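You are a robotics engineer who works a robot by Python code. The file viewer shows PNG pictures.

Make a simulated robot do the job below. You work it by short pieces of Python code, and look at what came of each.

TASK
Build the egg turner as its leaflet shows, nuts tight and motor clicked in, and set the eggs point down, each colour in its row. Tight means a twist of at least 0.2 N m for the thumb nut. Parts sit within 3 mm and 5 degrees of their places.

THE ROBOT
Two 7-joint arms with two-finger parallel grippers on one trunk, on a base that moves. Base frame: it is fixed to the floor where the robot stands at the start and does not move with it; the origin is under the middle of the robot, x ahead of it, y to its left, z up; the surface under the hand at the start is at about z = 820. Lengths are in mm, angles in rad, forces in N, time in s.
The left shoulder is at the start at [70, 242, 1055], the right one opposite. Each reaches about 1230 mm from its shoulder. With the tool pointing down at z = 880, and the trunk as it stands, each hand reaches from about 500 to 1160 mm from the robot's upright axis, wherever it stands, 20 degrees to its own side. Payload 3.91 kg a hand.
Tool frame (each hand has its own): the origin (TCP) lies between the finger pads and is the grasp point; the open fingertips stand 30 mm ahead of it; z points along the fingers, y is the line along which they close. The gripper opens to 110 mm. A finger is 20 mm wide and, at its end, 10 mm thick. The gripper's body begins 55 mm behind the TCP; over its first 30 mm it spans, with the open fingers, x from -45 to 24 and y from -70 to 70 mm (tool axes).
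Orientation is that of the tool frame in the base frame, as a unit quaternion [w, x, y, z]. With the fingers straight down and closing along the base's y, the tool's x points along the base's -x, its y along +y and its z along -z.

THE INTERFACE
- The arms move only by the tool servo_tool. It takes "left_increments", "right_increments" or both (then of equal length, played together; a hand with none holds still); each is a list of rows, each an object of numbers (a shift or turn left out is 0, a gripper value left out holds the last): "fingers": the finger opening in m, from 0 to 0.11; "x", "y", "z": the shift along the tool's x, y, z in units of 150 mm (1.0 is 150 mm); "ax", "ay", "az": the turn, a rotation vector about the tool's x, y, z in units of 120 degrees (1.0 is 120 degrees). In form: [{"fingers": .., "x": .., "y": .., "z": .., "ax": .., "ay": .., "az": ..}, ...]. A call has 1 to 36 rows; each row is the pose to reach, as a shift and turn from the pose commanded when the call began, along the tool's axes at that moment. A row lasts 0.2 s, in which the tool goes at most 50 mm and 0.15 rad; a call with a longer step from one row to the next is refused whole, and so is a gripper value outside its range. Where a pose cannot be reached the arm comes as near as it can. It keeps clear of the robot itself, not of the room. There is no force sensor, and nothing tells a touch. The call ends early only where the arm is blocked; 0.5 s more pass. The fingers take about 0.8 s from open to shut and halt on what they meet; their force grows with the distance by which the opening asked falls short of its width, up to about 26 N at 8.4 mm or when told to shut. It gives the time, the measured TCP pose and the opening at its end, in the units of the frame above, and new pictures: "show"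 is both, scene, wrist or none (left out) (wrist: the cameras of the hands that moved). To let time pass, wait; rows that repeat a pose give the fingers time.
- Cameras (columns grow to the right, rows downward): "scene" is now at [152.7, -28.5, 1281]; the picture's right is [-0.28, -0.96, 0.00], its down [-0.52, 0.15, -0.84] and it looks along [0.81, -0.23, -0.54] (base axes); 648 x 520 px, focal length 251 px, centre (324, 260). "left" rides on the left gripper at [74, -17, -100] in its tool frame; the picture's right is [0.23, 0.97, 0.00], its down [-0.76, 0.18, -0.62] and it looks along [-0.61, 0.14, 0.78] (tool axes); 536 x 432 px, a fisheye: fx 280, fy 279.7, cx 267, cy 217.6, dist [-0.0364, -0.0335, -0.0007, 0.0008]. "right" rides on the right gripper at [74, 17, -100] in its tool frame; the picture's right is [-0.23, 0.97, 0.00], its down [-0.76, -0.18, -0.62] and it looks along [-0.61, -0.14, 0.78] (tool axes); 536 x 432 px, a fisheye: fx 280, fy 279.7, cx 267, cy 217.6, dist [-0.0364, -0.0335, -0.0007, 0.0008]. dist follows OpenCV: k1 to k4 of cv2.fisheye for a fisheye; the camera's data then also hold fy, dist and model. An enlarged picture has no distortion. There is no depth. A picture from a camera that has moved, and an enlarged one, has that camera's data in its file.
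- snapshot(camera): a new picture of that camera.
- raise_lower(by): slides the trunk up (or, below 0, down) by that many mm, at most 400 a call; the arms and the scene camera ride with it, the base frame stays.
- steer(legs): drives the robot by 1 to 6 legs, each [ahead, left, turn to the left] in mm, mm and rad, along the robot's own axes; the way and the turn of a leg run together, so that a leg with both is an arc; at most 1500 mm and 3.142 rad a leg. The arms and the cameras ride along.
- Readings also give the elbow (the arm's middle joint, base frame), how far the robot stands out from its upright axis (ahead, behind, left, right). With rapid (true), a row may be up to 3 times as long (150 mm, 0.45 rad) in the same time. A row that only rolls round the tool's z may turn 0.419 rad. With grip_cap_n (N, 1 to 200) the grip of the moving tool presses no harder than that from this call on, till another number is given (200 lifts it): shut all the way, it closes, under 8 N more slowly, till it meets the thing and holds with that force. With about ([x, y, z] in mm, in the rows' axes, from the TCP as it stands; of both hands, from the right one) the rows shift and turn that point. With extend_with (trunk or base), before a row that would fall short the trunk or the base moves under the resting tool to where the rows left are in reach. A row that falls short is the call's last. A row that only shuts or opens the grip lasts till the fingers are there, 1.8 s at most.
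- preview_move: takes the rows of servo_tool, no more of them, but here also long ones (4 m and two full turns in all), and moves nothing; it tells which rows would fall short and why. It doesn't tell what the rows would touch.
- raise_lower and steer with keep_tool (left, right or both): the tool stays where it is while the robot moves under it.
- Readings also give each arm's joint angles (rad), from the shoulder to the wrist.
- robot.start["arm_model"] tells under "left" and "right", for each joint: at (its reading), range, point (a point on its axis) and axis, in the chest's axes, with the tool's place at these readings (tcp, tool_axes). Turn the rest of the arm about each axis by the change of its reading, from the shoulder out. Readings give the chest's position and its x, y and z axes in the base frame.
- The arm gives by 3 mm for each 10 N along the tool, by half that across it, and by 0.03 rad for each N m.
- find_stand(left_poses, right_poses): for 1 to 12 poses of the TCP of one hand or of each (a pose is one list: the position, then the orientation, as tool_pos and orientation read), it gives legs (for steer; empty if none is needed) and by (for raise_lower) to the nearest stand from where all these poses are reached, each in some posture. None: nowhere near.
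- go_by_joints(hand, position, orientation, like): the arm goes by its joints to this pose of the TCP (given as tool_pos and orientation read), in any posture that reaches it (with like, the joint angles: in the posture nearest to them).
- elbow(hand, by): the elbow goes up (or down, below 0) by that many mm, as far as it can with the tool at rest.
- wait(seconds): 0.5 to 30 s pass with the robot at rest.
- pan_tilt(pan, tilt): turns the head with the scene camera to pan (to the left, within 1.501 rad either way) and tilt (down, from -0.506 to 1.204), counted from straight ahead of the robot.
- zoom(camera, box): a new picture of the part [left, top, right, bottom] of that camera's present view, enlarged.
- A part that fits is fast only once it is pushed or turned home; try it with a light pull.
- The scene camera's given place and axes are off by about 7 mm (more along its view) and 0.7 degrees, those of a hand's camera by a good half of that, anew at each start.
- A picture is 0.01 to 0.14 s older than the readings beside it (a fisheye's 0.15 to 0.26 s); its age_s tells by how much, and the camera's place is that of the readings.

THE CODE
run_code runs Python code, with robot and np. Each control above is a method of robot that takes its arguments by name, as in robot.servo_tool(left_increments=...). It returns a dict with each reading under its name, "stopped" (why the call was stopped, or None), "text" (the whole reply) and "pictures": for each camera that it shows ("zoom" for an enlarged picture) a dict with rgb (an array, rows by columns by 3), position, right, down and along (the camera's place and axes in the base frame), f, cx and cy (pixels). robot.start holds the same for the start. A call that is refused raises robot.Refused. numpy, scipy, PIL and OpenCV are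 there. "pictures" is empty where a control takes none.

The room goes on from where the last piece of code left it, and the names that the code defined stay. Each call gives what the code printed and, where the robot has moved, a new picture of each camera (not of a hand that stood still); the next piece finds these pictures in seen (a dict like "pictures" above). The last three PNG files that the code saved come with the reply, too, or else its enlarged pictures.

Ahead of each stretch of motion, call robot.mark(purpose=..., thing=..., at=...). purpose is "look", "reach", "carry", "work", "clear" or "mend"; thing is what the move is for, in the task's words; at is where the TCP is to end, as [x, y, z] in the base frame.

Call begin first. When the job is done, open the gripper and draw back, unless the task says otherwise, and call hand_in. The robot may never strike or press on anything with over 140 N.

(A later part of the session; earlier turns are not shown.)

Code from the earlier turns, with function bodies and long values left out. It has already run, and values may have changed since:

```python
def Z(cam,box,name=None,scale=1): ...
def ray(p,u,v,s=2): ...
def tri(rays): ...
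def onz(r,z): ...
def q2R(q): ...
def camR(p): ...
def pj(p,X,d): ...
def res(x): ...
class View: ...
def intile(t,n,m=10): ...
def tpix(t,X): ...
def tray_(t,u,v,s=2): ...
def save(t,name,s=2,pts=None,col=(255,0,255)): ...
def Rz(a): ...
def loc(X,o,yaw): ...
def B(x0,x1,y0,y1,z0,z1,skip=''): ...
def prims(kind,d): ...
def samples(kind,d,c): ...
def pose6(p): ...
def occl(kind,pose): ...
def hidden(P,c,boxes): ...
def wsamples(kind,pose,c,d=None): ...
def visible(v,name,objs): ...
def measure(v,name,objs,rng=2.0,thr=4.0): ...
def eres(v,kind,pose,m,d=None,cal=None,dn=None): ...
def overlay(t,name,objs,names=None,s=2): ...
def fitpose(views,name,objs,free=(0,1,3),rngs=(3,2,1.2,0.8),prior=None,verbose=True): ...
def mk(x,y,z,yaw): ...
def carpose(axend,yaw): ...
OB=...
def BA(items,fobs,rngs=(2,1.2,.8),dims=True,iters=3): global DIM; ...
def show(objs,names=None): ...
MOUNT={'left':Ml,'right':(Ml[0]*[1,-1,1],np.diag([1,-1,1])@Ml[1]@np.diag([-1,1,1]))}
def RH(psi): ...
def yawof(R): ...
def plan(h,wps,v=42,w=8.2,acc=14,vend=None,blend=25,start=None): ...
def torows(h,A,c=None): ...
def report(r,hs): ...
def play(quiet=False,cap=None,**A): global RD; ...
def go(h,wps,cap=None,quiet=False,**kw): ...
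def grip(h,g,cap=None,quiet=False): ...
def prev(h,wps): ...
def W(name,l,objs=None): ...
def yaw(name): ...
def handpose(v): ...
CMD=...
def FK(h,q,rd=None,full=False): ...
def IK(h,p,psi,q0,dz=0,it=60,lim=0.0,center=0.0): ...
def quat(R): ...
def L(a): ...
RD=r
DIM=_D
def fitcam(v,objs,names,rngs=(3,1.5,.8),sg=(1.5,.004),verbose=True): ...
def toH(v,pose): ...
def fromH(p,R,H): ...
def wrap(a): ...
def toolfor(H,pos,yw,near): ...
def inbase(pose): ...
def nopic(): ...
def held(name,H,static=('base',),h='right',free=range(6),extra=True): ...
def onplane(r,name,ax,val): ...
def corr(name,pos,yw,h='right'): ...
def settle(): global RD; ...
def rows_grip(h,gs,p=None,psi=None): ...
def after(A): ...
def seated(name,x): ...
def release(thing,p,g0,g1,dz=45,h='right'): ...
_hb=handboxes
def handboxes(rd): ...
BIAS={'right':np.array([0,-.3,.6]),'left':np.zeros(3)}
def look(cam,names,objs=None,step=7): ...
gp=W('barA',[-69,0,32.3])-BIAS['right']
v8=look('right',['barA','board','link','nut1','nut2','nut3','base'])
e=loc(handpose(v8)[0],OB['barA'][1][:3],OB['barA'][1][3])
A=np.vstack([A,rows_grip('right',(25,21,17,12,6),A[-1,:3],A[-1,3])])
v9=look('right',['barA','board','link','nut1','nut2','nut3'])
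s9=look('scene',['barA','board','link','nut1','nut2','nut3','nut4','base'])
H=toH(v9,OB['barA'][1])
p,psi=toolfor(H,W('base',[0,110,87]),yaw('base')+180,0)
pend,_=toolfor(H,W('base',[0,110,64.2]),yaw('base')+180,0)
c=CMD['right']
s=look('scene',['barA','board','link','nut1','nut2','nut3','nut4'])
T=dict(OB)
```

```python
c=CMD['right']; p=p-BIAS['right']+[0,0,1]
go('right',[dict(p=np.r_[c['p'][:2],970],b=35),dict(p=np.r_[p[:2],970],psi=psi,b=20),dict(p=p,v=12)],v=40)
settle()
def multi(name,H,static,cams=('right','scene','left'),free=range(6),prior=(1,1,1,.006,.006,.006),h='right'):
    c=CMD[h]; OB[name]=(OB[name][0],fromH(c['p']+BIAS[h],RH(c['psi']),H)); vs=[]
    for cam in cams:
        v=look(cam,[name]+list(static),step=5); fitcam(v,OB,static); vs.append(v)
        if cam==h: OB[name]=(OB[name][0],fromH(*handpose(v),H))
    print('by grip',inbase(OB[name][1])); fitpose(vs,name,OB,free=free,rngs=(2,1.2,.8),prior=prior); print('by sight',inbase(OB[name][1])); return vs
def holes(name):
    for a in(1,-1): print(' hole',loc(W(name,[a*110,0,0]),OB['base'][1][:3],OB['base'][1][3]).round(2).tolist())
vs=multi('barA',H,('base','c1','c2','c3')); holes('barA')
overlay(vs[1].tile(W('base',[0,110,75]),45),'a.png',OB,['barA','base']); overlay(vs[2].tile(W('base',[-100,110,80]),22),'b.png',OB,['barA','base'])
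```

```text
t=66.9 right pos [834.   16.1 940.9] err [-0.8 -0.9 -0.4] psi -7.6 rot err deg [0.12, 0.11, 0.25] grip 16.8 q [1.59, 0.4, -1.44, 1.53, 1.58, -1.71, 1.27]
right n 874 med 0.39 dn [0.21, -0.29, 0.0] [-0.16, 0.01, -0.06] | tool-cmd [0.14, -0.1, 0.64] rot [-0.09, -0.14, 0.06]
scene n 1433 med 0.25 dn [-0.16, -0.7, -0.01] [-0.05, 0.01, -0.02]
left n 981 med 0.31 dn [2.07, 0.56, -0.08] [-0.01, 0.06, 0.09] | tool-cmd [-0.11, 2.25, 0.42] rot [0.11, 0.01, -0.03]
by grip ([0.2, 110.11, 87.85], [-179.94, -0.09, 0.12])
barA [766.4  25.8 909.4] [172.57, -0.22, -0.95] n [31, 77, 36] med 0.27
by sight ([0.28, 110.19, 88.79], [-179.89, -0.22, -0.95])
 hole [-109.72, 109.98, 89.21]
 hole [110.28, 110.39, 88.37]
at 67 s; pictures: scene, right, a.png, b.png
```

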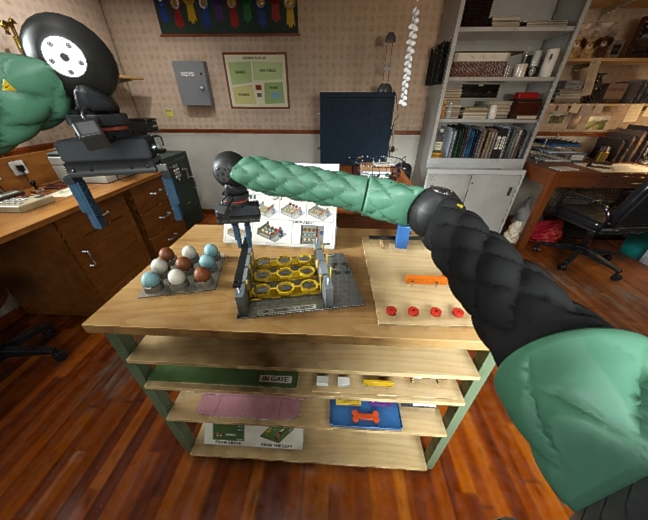

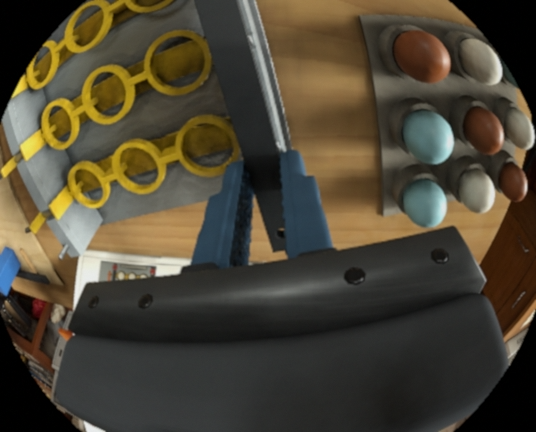

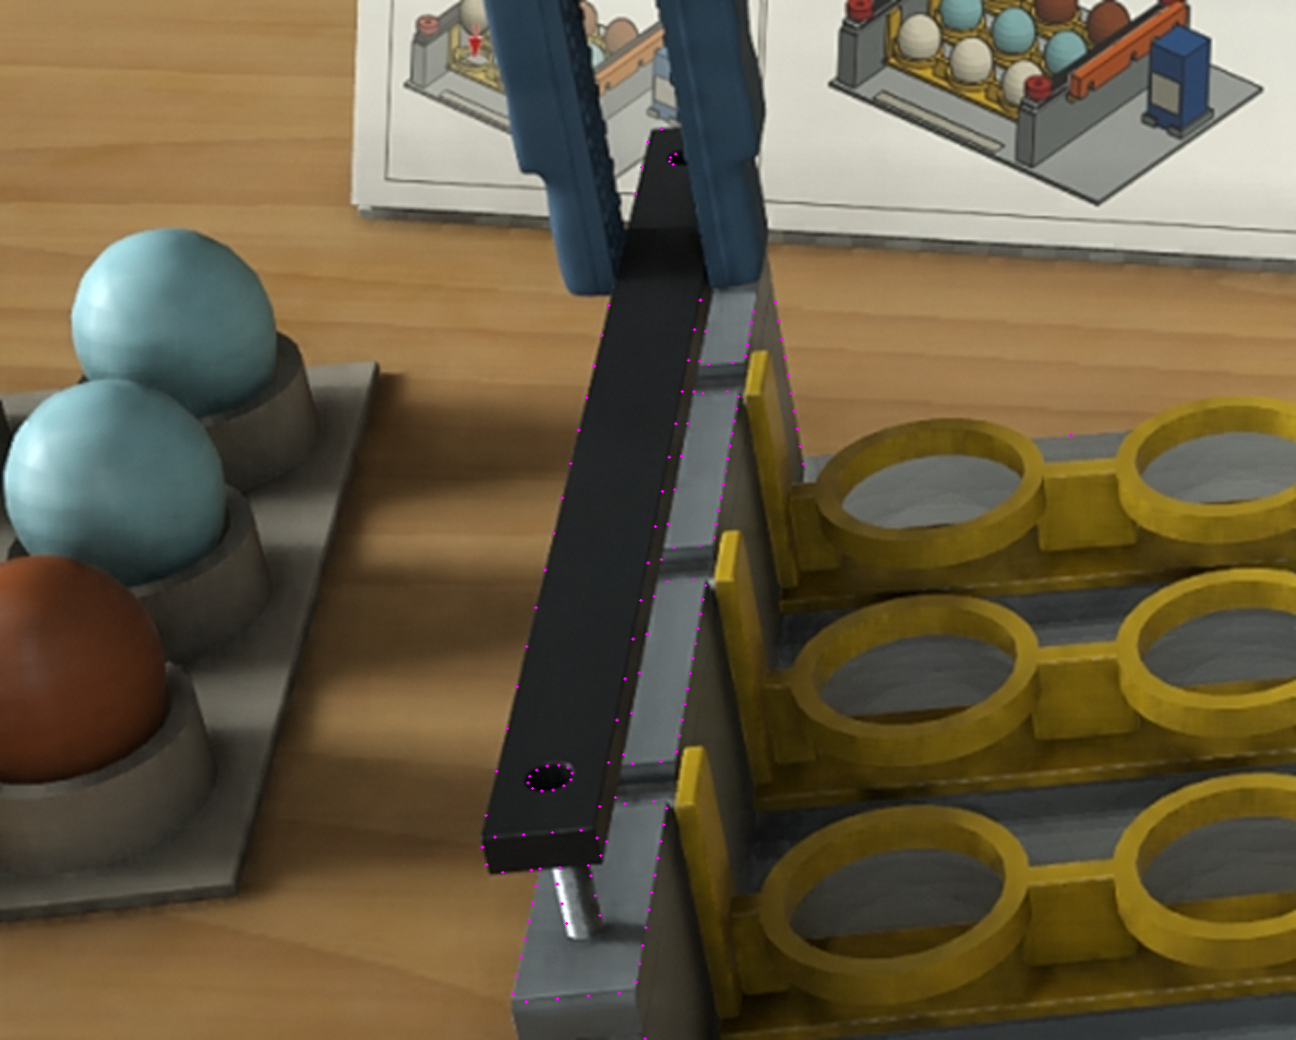

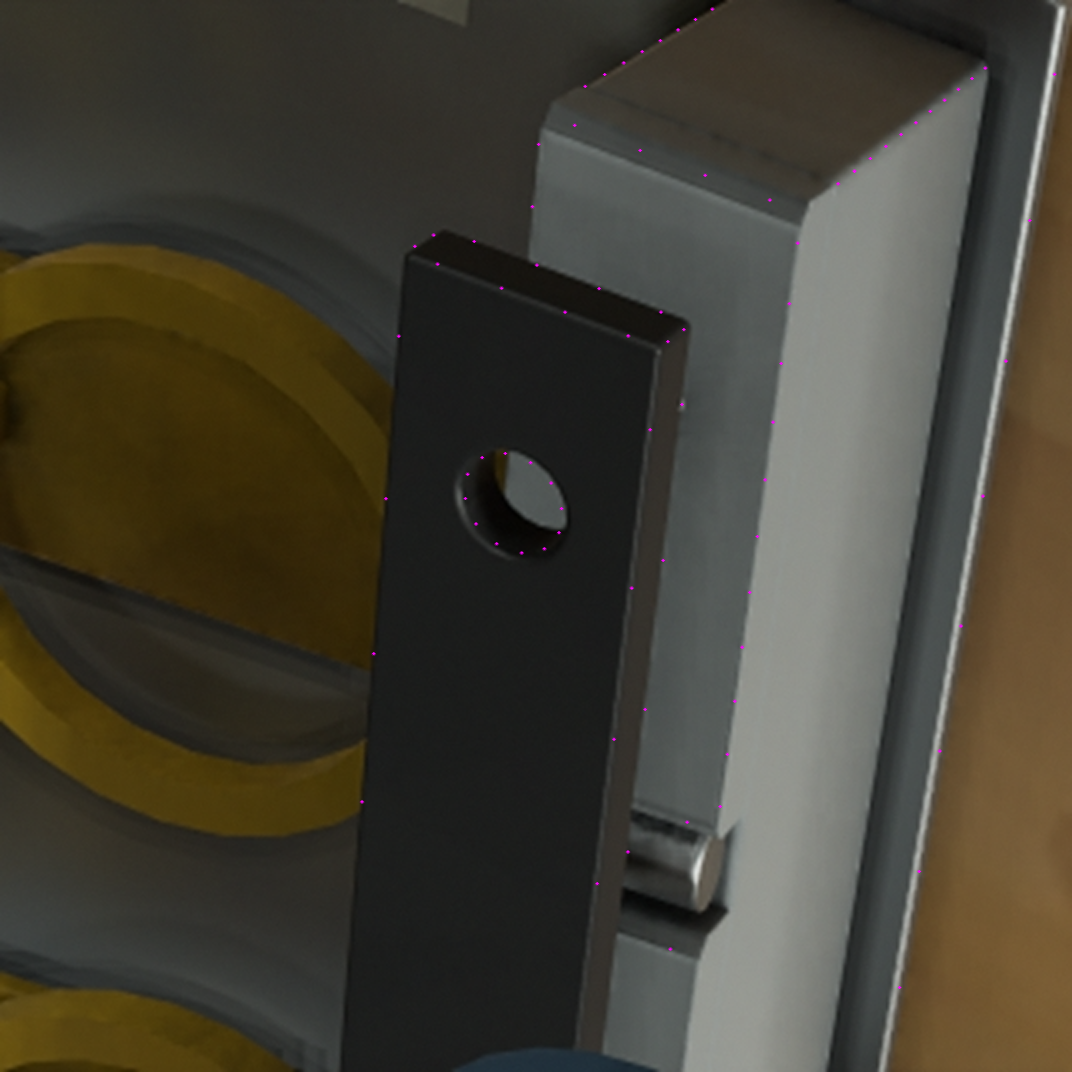

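```python
p,psi=corr('barA',W('base',[0,109.85,65.4]),yaw('base')+180)
go('right',[dict(p=p+[0,0,20],psi=psi,v=3,b=1),dict(p=p+[0,0,11],v=3)])
def quick(name,H,free=(2,4),h='right',static=('base',)):
    c=CMD[h]; OB[name]=(OB[name][0],fromH(c['p']+BIAS[h],RH(c['psi']),H)); e=OB[name][1].copy()
    s=look('scene',[name]+list(static)); fitcam(s,OB,static,verbose=False); fitpose([s],name,OB,free=free,rngs=(4,2,1,.8),verbose=False); print(name,inbase(OB[name][1]),'dz',round(OB[name][1][2]-e[2],2)); return s,OB[name][1]-e
s,e=quick('barA',H); assert abs(e[2])<2 and abs(e[4])<0.012
go('right',[dict(p=p,v=4)])
s,e=quick('barA',H); overlay(s.tile(W('base',[0,110,75]),45),'a.png',OB,['barA'])
```

```text
t=68.9 right pos [835.3  16.  928.5] err [ 0.8 -0.6 -0.4] psi -7.7 rot err deg [0.12, 0.11, 0.36] grip 16.8 q [1.58, 0.4, -1.44, 1.54, 1.57, -1.7, 1.27]
barA ([-0.28, 109.66, 75.6], [179.89, -0.35, 0.05]) dz -0.01
t=70.0 right pos [834.2  15.1 918.1] err [-0.3 -1.5  0.2] psi -7.7 rot err deg [0.12, 0.11, 0.36] grip 16.8 q [1.57, 0.4, -1.44, 1.54, 1.56, -1.69, 1.27]
barA ([-0.28, 109.66, 65.1], [179.89, -0.26, 0.05]) dz 0.5
at 70 s; pictures: scene, right, a.png
```

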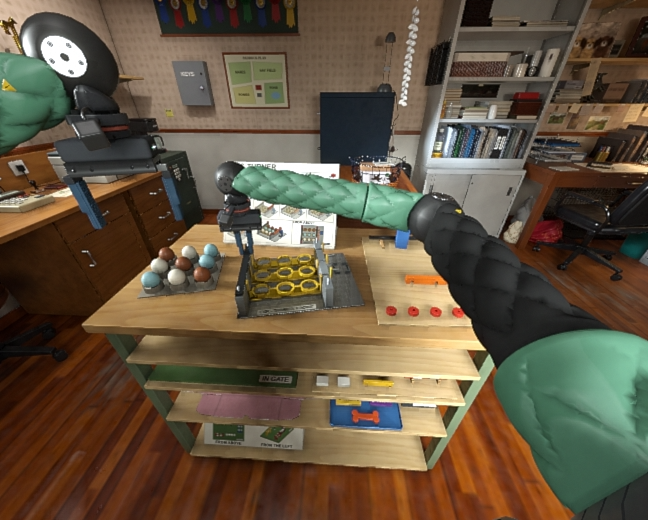

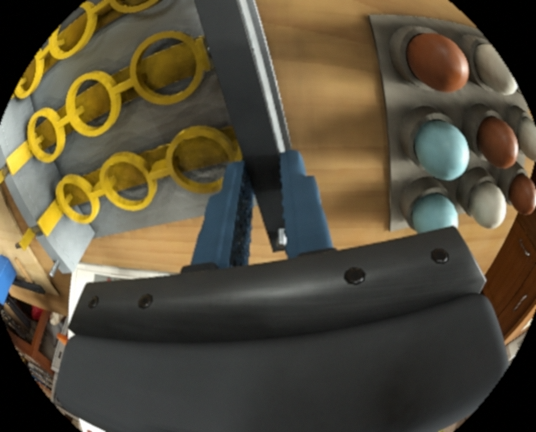

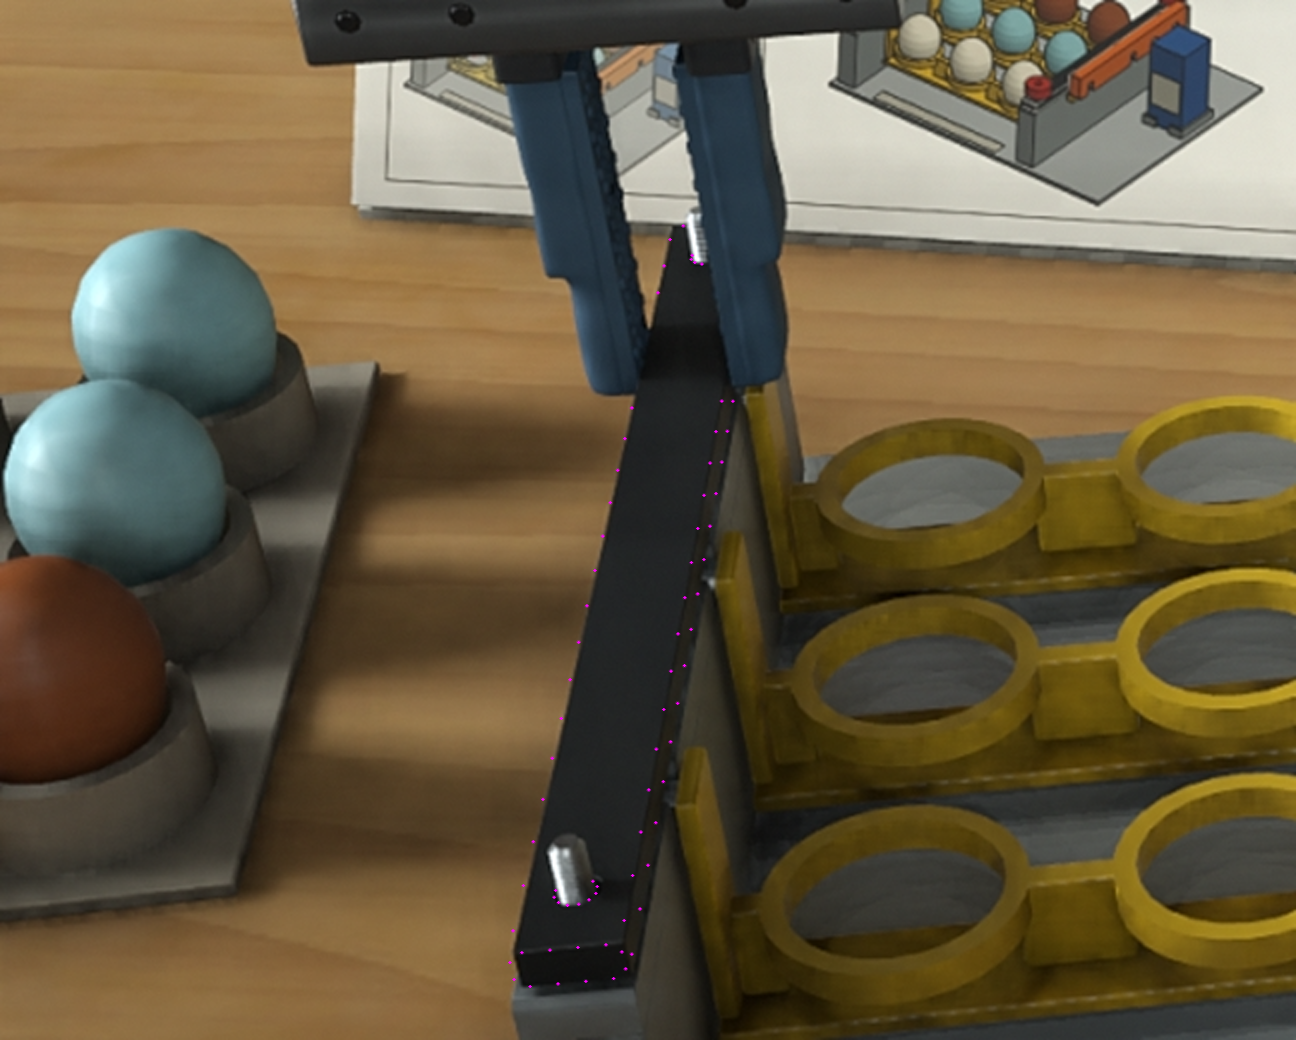

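```python
ve=look('right',['base']); fitcam(ve,OB,['base','c1','c2','c3']); te=ve.box([385,20,535,235]); te2=ve.box([390,20,480,110]); te3=ve.box([395,105,485,195]); save(te,'a.png')
p=CMD['right']['p'].copy()
release('first black bar',p,14,32,dz=30)
gp=W('barB',[45,0,32.3])-BIAS['right']; robot.mark(purpose='reach',thing='second black bar',at=L(gp))
go('right',[dict(p=np.r_[p[:2],975],b=25),dict(p=np.r_[gp[:2],975],psi=yaw('barB')+180,g=34,b=20),dict(p=gp+[0,0,25],v=20)])
settle()
OB['barA']=('bar',np.r_[W('base',[0,109.8,64.2]),np.radians(yaw('base')+180),0,0])
s=look('scene',['base','barA']); fitcam(s,OB,['base']); T=dict(OB); fitpose([s],'barA',T,free=(1,2,3,4),verbose=False); print(inbase(T['barA'][1]))
v10=look('right',['barB','board','motor']); fitcam(v10,OB,['barB','board','motor']); e=loc(handpose(v10)[0],OB['barB'][1][:3],OB['barB'][1][3]); print(e)
overlay(v10.box([110,20,450,290]),'b.png',OB,['barB','motor'])
```

```text
right n 417 med 0.40 dn [-0.06, 0.53, -1.09] [0.03, 0.3, -0.05] | tool-cmd [-0.08, 0.38, 1.74] rot [0.2, -0.04, 0.23]
t=77.3 right pos [ 863.  -594.5  892.3] err [ 1.2 -4.2  0.8] psi 71.9 rot err deg [0.19, 0.13, -0.28] grip 33.0 q [1.52, 1.06, -1.42, 1.35, 1.52, -1.66, -0.96]
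scene n 374 med 0.23 dn [0.2, -0.41, 0.11] [-0.03, -0.03, 0.01]
([0.06, 109.34, 64.33], [-179.96, 0.07, 0.0])
right n 63 med 0.59 dn [-0.16, -0.89, -2.52] [-0.04, -0.67, -0.12] | tool-cmd [0.26, -3.02, 2.08] rot [-0.27, -0.53, -0.32]
[47.5  1.1 58.8]
at 78 s; pictures: scene, right, a.png, b.png
```

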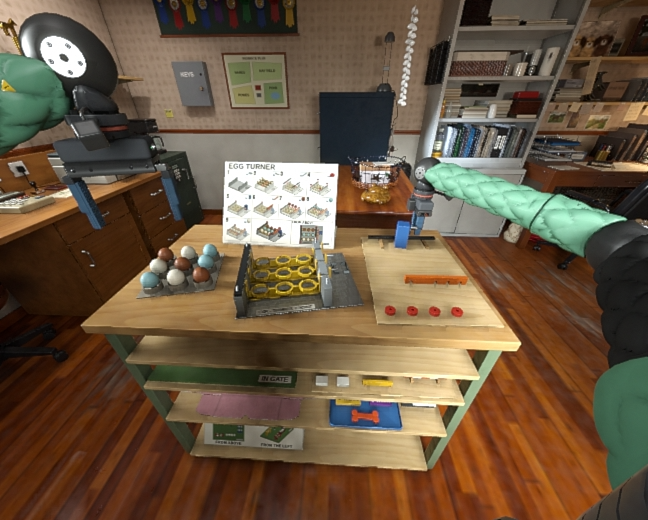

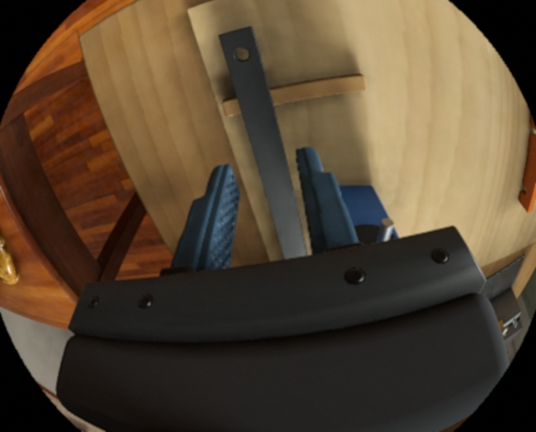

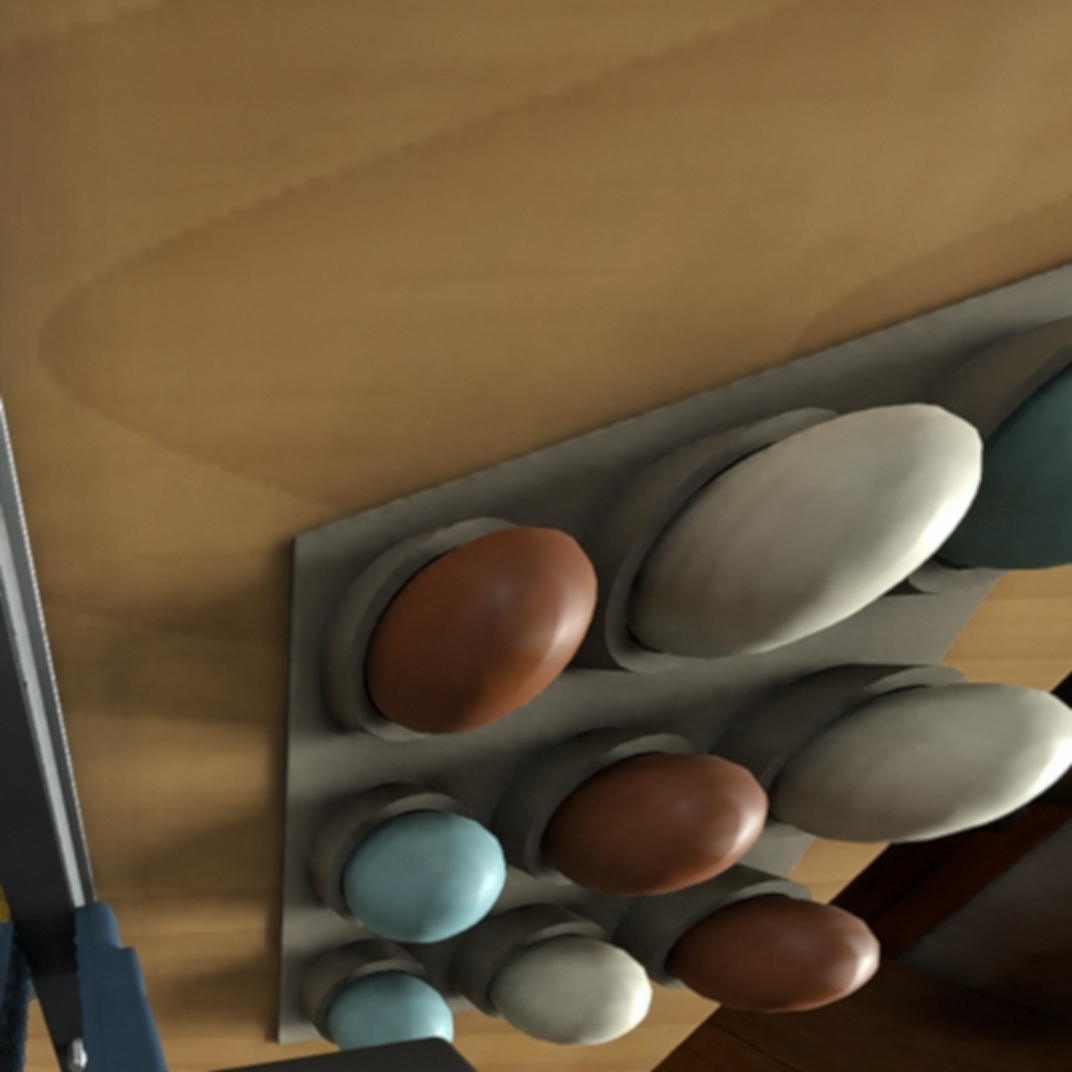

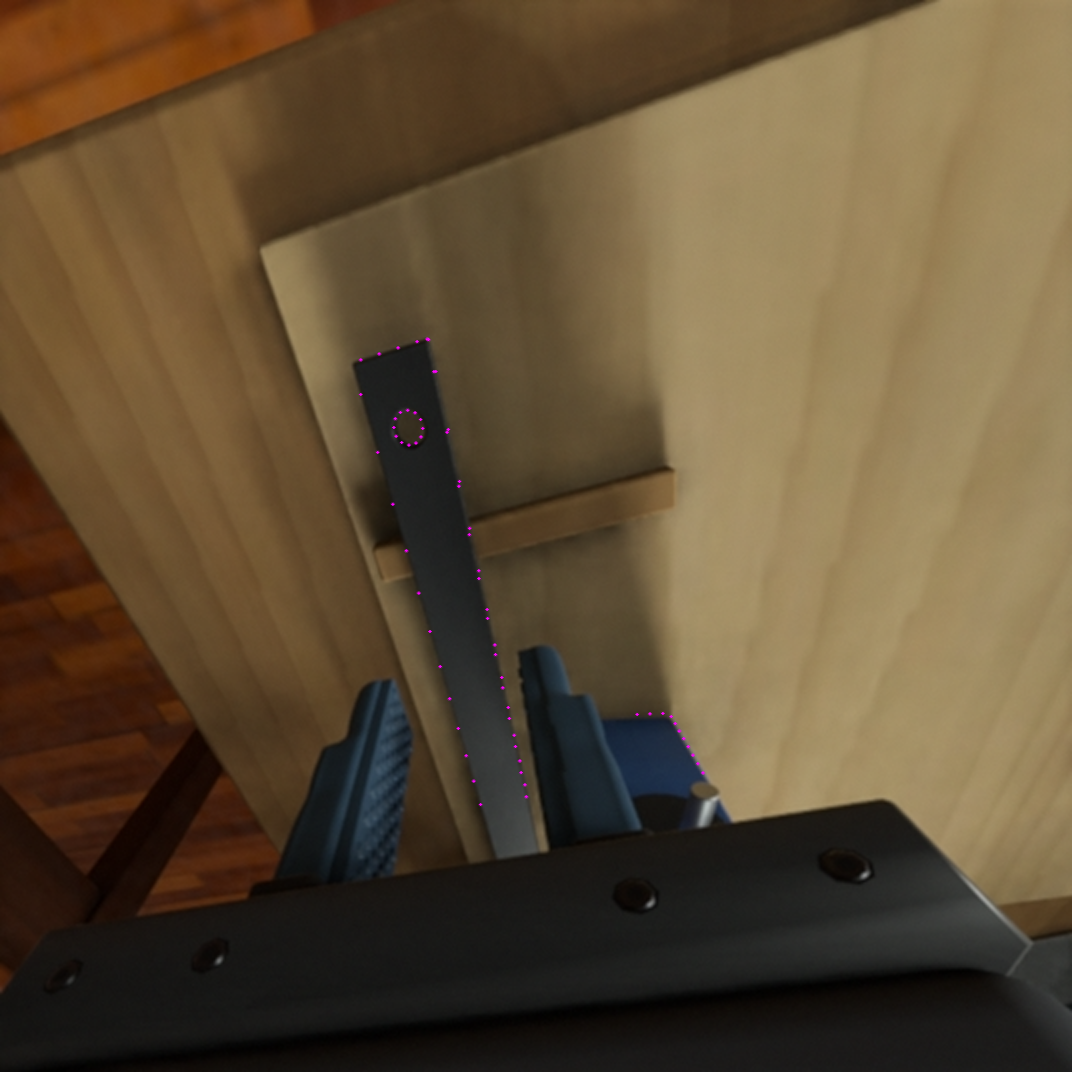

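```python
report(RD,['right']); print(RD['robot x, y, heading'],RD['chest position'])
c=CMD['right']; p=c['p']+Rz(OB['barB'][1][3])@[0,-0.7,-25.8]
A=plan('right',[dict(p=p,psi=c['psi']+0.2,g=29,v=10)]); A=np.vstack([A,rows_grip('right',(25,21,17,12,6),A[-1,:3],A[-1,3])]); play(right=A)
v11=look('right',['barB','board','motor']); s=look('scene',['barB','board','link','nut1','nut2','nut3','nut4','motor']); fitcam(s,OB,['board','link','nut1','nut2','nut3','nut4','motor'])
show(OB,['barB']); fitpose([s],'barB',OB,free=(0,1,3)); fitcam(v11,OB,['barB','board','motor'],sg=(1.5,.003)); H=toH(v11,OB['barB'][1]); print(H[0],np.degrees(fromH(np.zeros(3),RH(0),H)[3:]))
overlay(s.tile(W('barB',[20,0,30]),42),'a.png',OB,['barB'])
```

```text
t=77.8 right pos [ 860.6 -591.6  889.8] err [-1.2 -1.3 -1.7] psi 71.9 rot err deg [0.35, 0.11, -0.28] grip 33.0 q [1.52, 1.06, -1.42, 1.35, 1.52, -1.66, -0.96]
[-1.5, -0.8, 0.004] [10.7, -1.2, 1050.8]
t=81.3 right pos [ 862.1 -590.9  864.7] err [ 1.  -0.8 -1. ] psi 72.1 rot err deg [0.07, -0.09, -0.16] grip 16.8 q [1.49, 1.06, -1.42, 1.36, 1.51, -1.63, -0.96]
scene n 403 med 0.32 dn [-0.04, -0.23, 0.36] [-0.02, 0.01, -0.0]
barB [875.78, -547.87, 834.77] [-108.12, 0.0, 0.0]
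barB [ 877.8 -546.4  834.8] [-108.05, 0.0, 0.0] n [80] med 0.33
right n 42 med 0.43 dn [-1.69, -0.62, 0.17] [0.18, 0.0, -0.1] | tool-cmd [1.09, -1.76, -0.15] rot [-0.18, 0.04, 0.08]
[-48.1  -0.9  30.6] [179.8   0.2  -0. ]
at 81 s; pictures: scene, right, a.png
```

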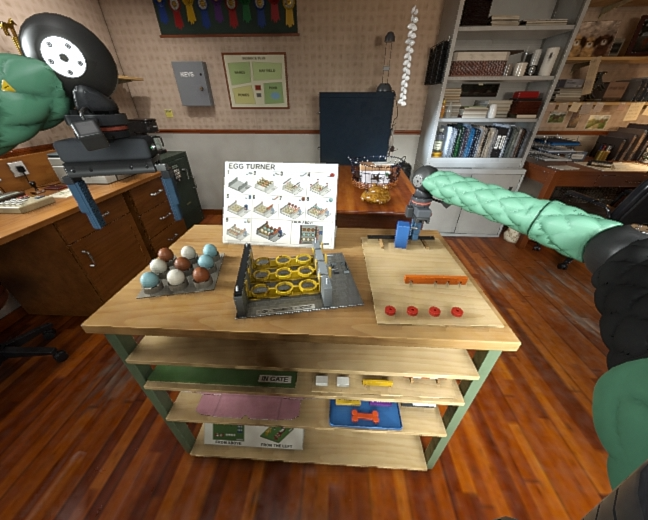

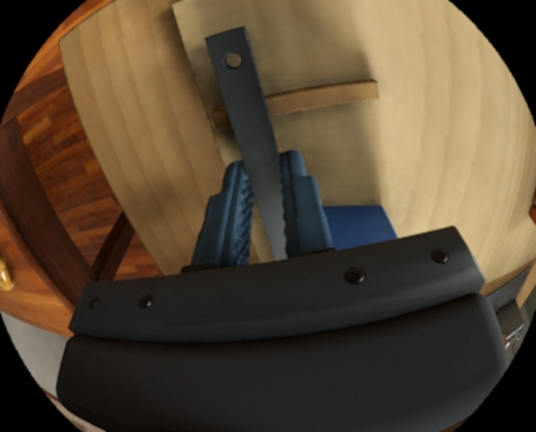

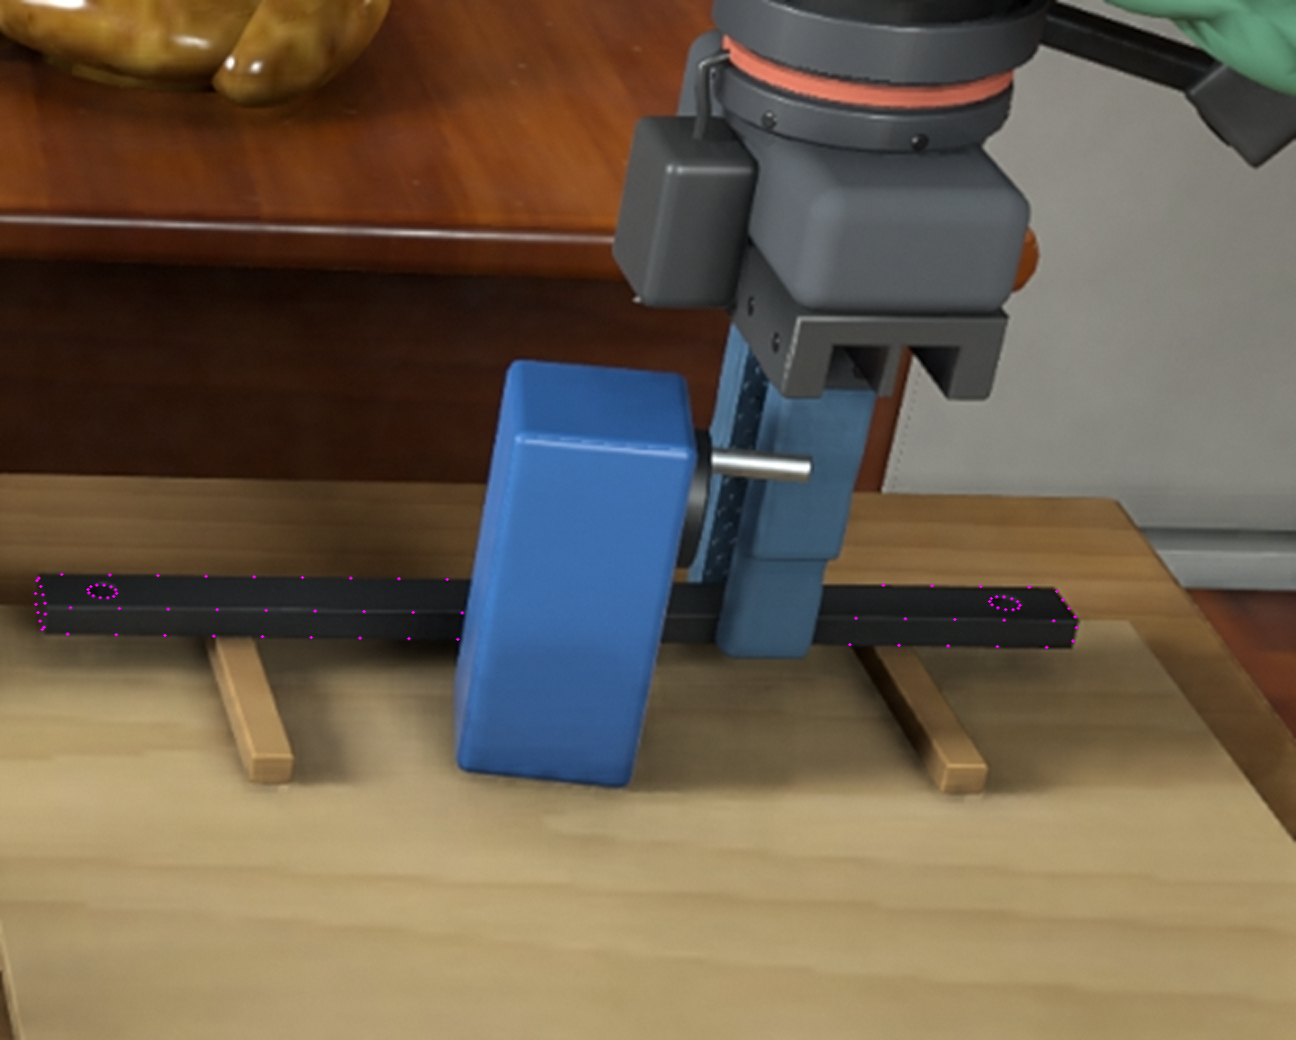

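```python
H=(np.array([H[0][0],-0.3,31.2]),RH(0).T@Rz(np.pi))
p,psi=toolfor(H,W('base',[0,-109.8,90]),yaw('base')+180,0); pend,_=toolfor(H,W('base',[0,-109.8,64.2]),yaw('base')+180,0); p-=BIAS['right']; print(p,psi)
robot.mark(purpose='carry',thing='second black bar',at=L(pend))
c=CMD['right']; bk=Rz(OB['barB'][1][3])@[0,4,0]
go('right',[dict(dz=12,v=10,b=5),dict(p=c['p']+bk+[0,0,50],v=25,b=10),dict(p=np.r_[(c['p']+bk)[:2],985],b=14),dict(p=np.r_[p[:2],985],psi=psi,b=20),dict(p=p,v=14)],v=40)
settle()
vs=multi('barB',H,('base','c1','c2','c3')); holes('barB')
overlay(vs[1].tile(W('base',[0,-110,75]),45),'a.png',OB,['barB','base']); overlay(vs[0].tile(W('base',[-100,-110,85]),45),'b.png',OB,['barB','base'])
```

```text
[ 689.6 -185.3  941.2] -7.5349480949512895
t=86.2 right pos [ 689.7 -184.9  940. ] err [ 0.1  0.4 -1.2] psi -7.5 rot err deg [0.0, 0.0, 0.08] grip 16.8 q [1.58, 0.85, -1.41, 2.02, 1.64, -1.72, 1.3]
right n 691 med 0.42 dn [-0.29, 0.31, 0.9] [0.07, 0.18, 0.0] | tool-cmd [0.67, -0.44, -0.01] rot [0.16, 0.02, 0.11]
scene n 1154 med 0.23 dn [-0.05, -0.9, -0.17] [-0.06, -0.0, -0.03]
left n 890 med 0.31 dn [0.8, 0.79, -0.03] [0.05, 0.08, 0.11] | tool-cmd [0.28, 1.06, 0.45] rot [0.11, 0.08, -0.04]
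by grip ([0.66, -109.67, 89.36], [-179.89, -0.04, -0.16])
barB [ 738.1 -191.6  910.3] [172.75, 0.03, -2.07] n [33, 45, 78] med 0.38
by sight ([0.72, -109.07, 89.68], [-179.72, 0.03, -2.07])
 hole [-109.28, -109.61, 89.62]
 hole [110.72, -108.52, 89.74]
at 87 s; pictures: scene, right, a.png, b.png
```

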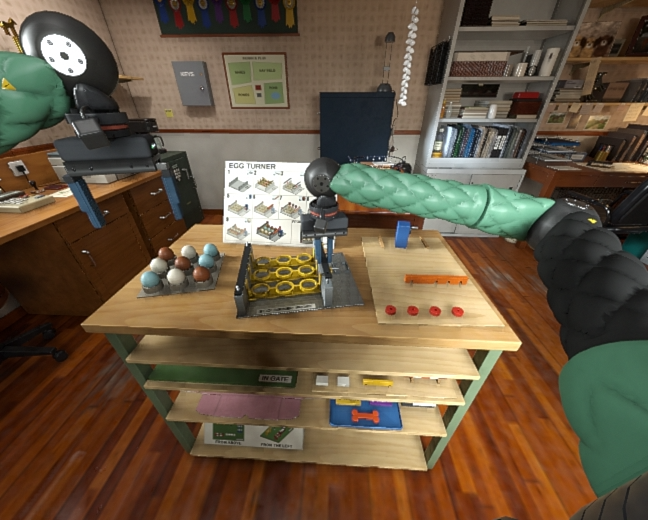

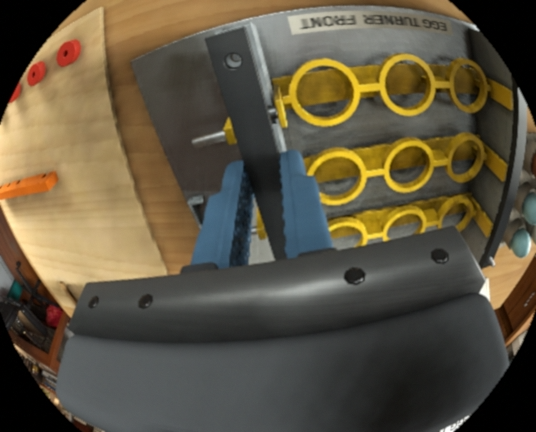

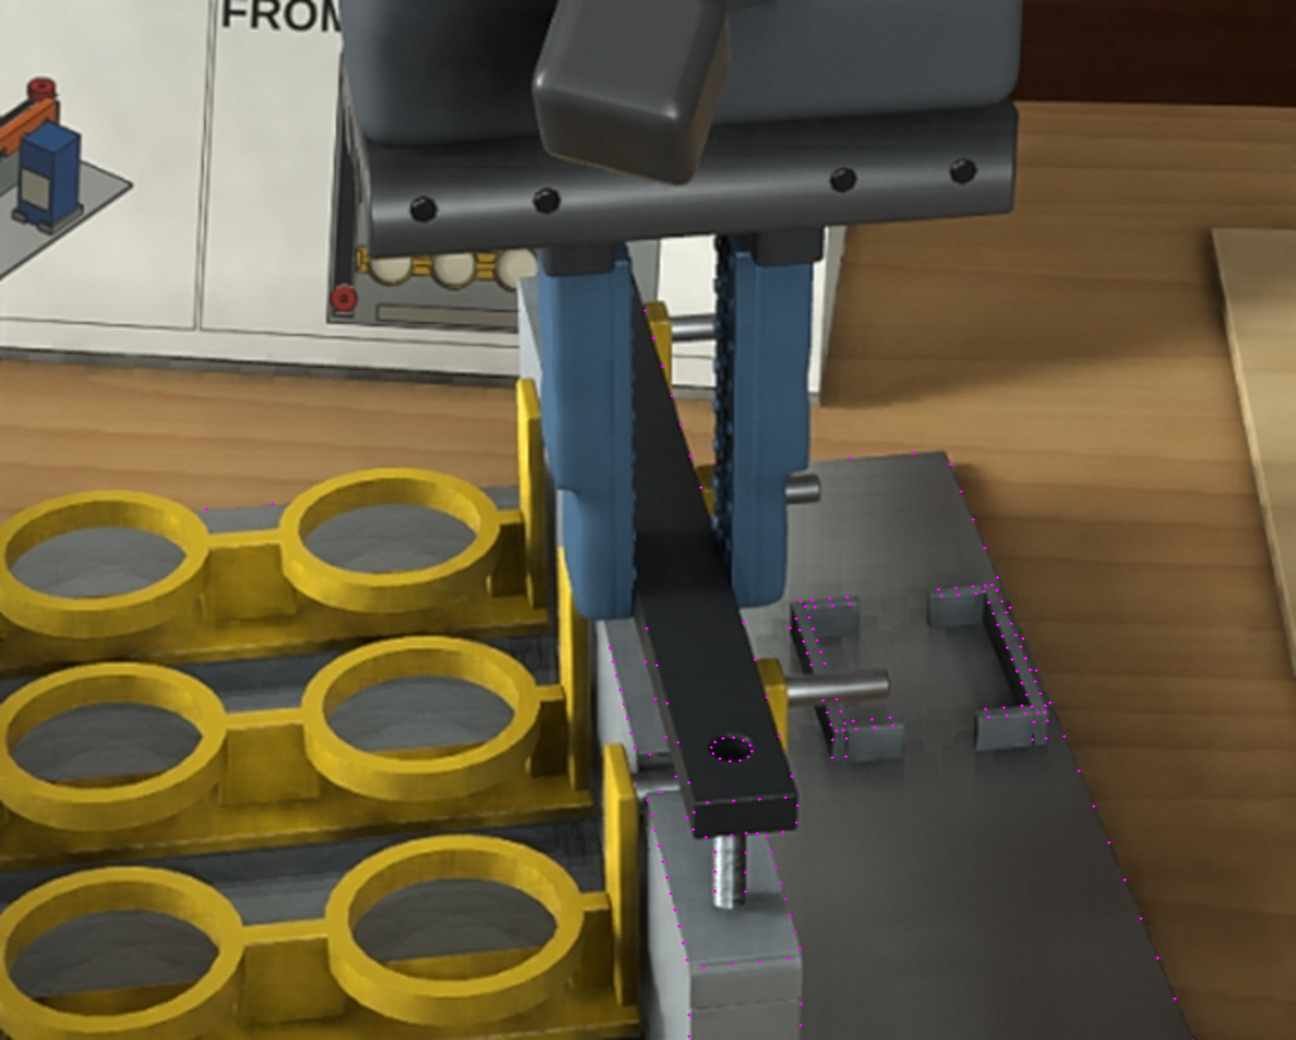

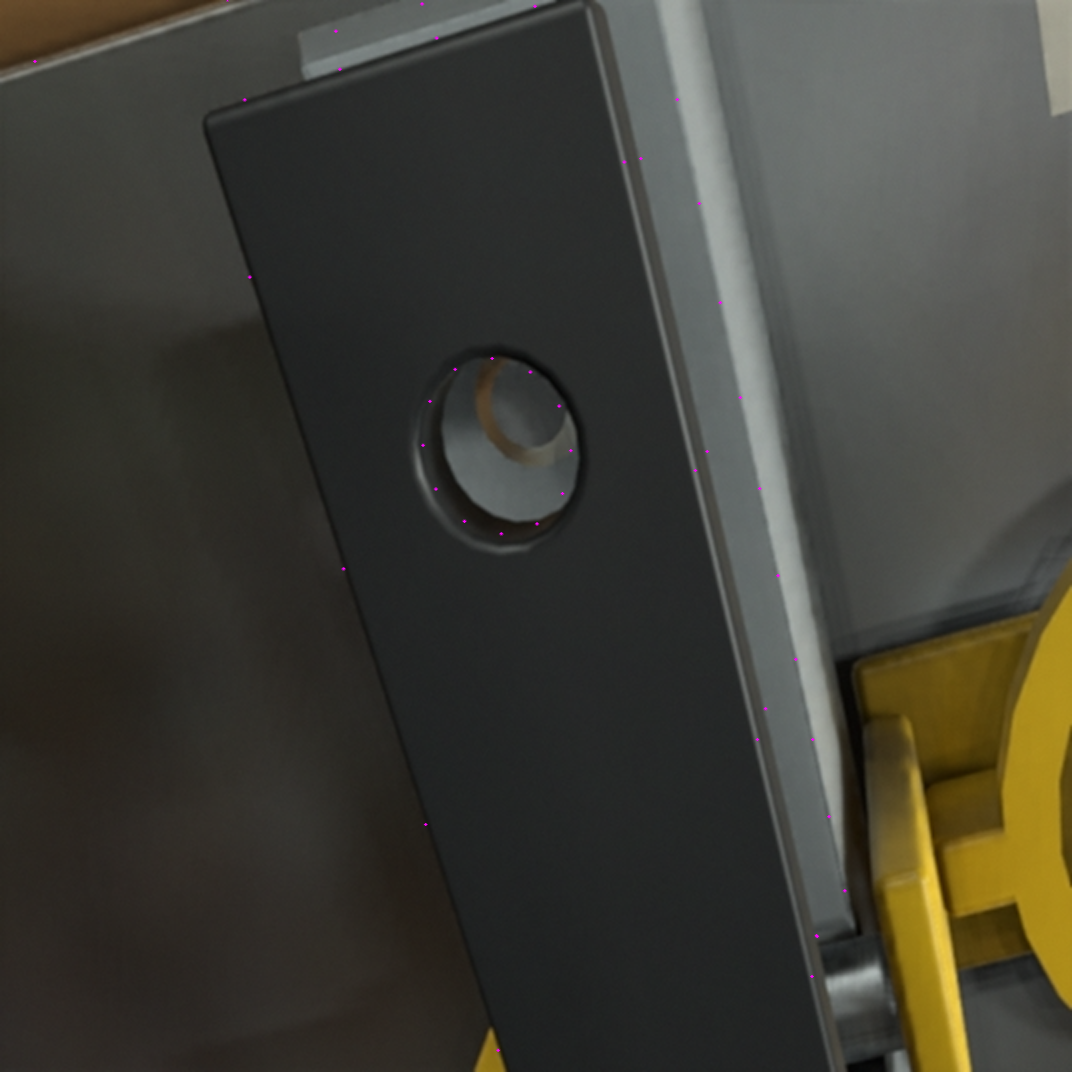

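```python
DIM['bh']=7.7; DIM['br']=3.7
OB['barB'][1][5]=0; fitpose(vs,'barB',OB,free=range(5),rngs=(1.2,.8,.6),prior=(1,1,1,.006,.006,.006)); holes('barB')
Hs=toH(vs[0],OB['barB'][1]); print(Hs[0])
p,psi=corr('barB',W('base',[0,-109.8,65.2]),yaw('base')+180); print(p-CMD['right']['p'],psi-CMD['right']['psi'])
go('right',[dict(p=p+[0,0,21],psi=psi,v=3,b=1),dict(p=p+[0,0,11],v=3)])
s,e=quick('barB',Hs); assert abs(e[2])<2 and abs(e[4])<0.012
l=look('left',['base','barB']); fitcam(l,OB,['base'],verbose=False); T=dict(OB); fitpose([l,s],'barB',T,free=(0,1,2,3,4),rngs=(3,2,1,.8)); b=inbase(T['barB'][1]); print(b); assert abs(b[1][1])<.6 and b[0][2]<78
go('right',[dict(p=p,v=4)])
s,e=quick('barB',Hs); l=look('left',['base','barB']); overlay(l.tile(W('base',[0,-110,75]),45),'a.png',OB,['barB'])
```

```text
barB [ 738.2 -191.8  910.2] [172.72, 0.02, 0.0] n [33, 45, 79] med 0.35
 hole [-109.22, -109.76, 89.51]
 hole [110.78, -108.79, 89.6]
[-48.2   0.1  31. ]
[ -0.8  -0.2 -24.4] -0.2524260458890524
t=88.0 right pos [ 689.2 -186.5  927.3] err [ 0.4 -1.  -0.6] psi -7.8 rot err deg [0.02, 0.23, -0.01] grip 16.8 q [1.57, 0.86, -1.42, 2.02, 1.63, -1.7, 1.31]
barB ([-0.66, -109.93, 76.73], [179.89, 0.02, 0.16]) dz -0.11
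barB [ 734.9 -191.3  900.5] [172.56, 0.4, 0.16] n [76, 47] med 0.4
([-2.49, -109.17, 79.9], [-179.91, 0.4, 0.16])
Traceback (most recent call last):
  File "code37", line 8, in <module>
    l=look('left',['base','barB']); fitcam(l,OB,['base'],verbose=False); T=dict(OB); fitpose([l,s],'barB',T,free=(0,1,2,3,4),rngs=(3,2,1,.8)); b=inbase(T['barB'][1]); print(b); assert abs(b[1][1])<.6 and b[0][2]<78
                                                                                                                                                                                        ^^^^^^^^^^^^^^^^^^^^^^^^^^^^^^
AssertionError
at 88 s; pictures: scene, right, 551_zoom.png, 552_zoom.png, 553_zoom.png
```

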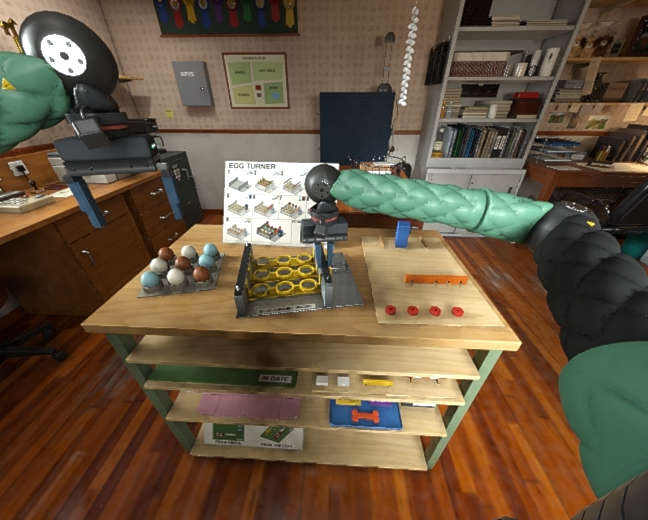

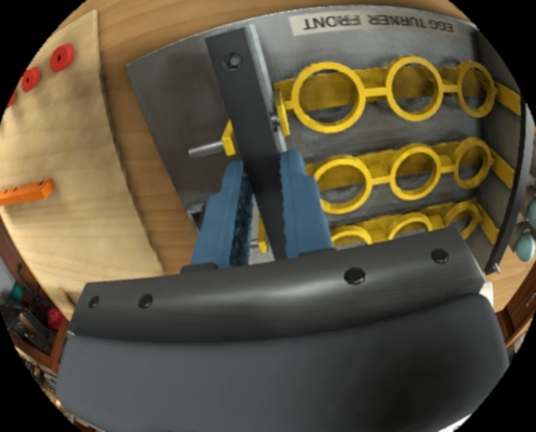

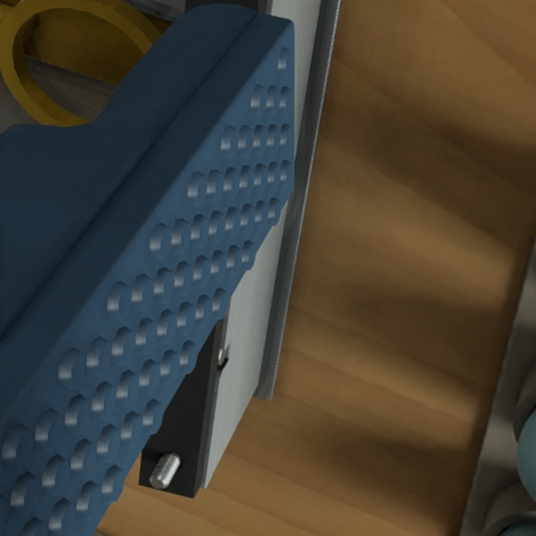

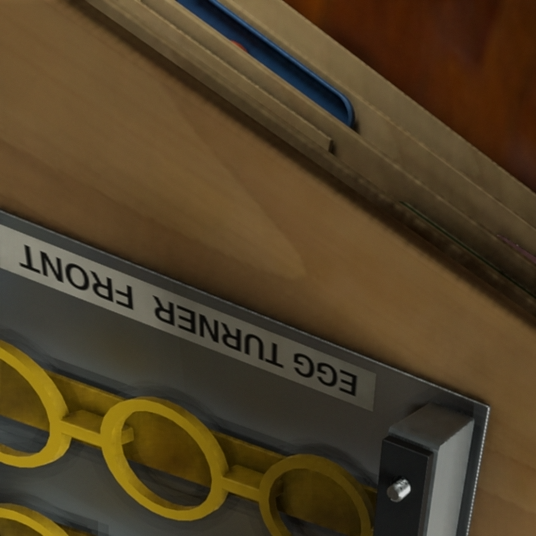

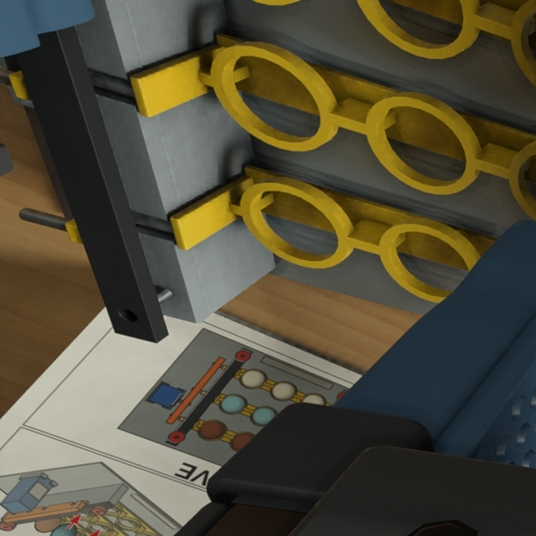

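```python
settle()
vs=multi('barB',Hs,('base','c1','c2','c3')); holes('barB')
save(vs[2].tile(W('base',[100,-110,80]),16),'a.png'); save(vs[0].tile(W('base',[-105,-110,80]),30),'b.png',1)
```

```text
right n 669 med 0.38 dn [-0.14, 0.85, 0.28] [0.18, 0.02, 0.17] | tool-cmd [0.46, -0.57, 0.66] rot [0.18, 0.13, -0.12]
scene n 1160 med 0.23 dn [-0.08, -0.9, -0.22] [-0.07, 0.0, -0.03]
left n 823 med 0.36 dn [0.67, 1.38, -0.18] [0.11, 0.09, 0.15] | tool-cmd [0.55, 1.03, 0.85] rot [0.13, 0.14, -0.06]
by grip ([-0.25, -110.15, 76.78], [179.77, -0.09, -0.0])
barB [ 737.1 -192.4  897.3] [172.24, 0.0, -2.0] n [33, 45, 76] med 0.3
by sight ([-0.23, -109.98, 76.69], [179.78, 0.0, -2.0])
 hole [-110.23, -109.56, 76.68]
 hole [109.76, -110.41, 76.7]
at 89 s; pictures: scene, a.png, b.png
```

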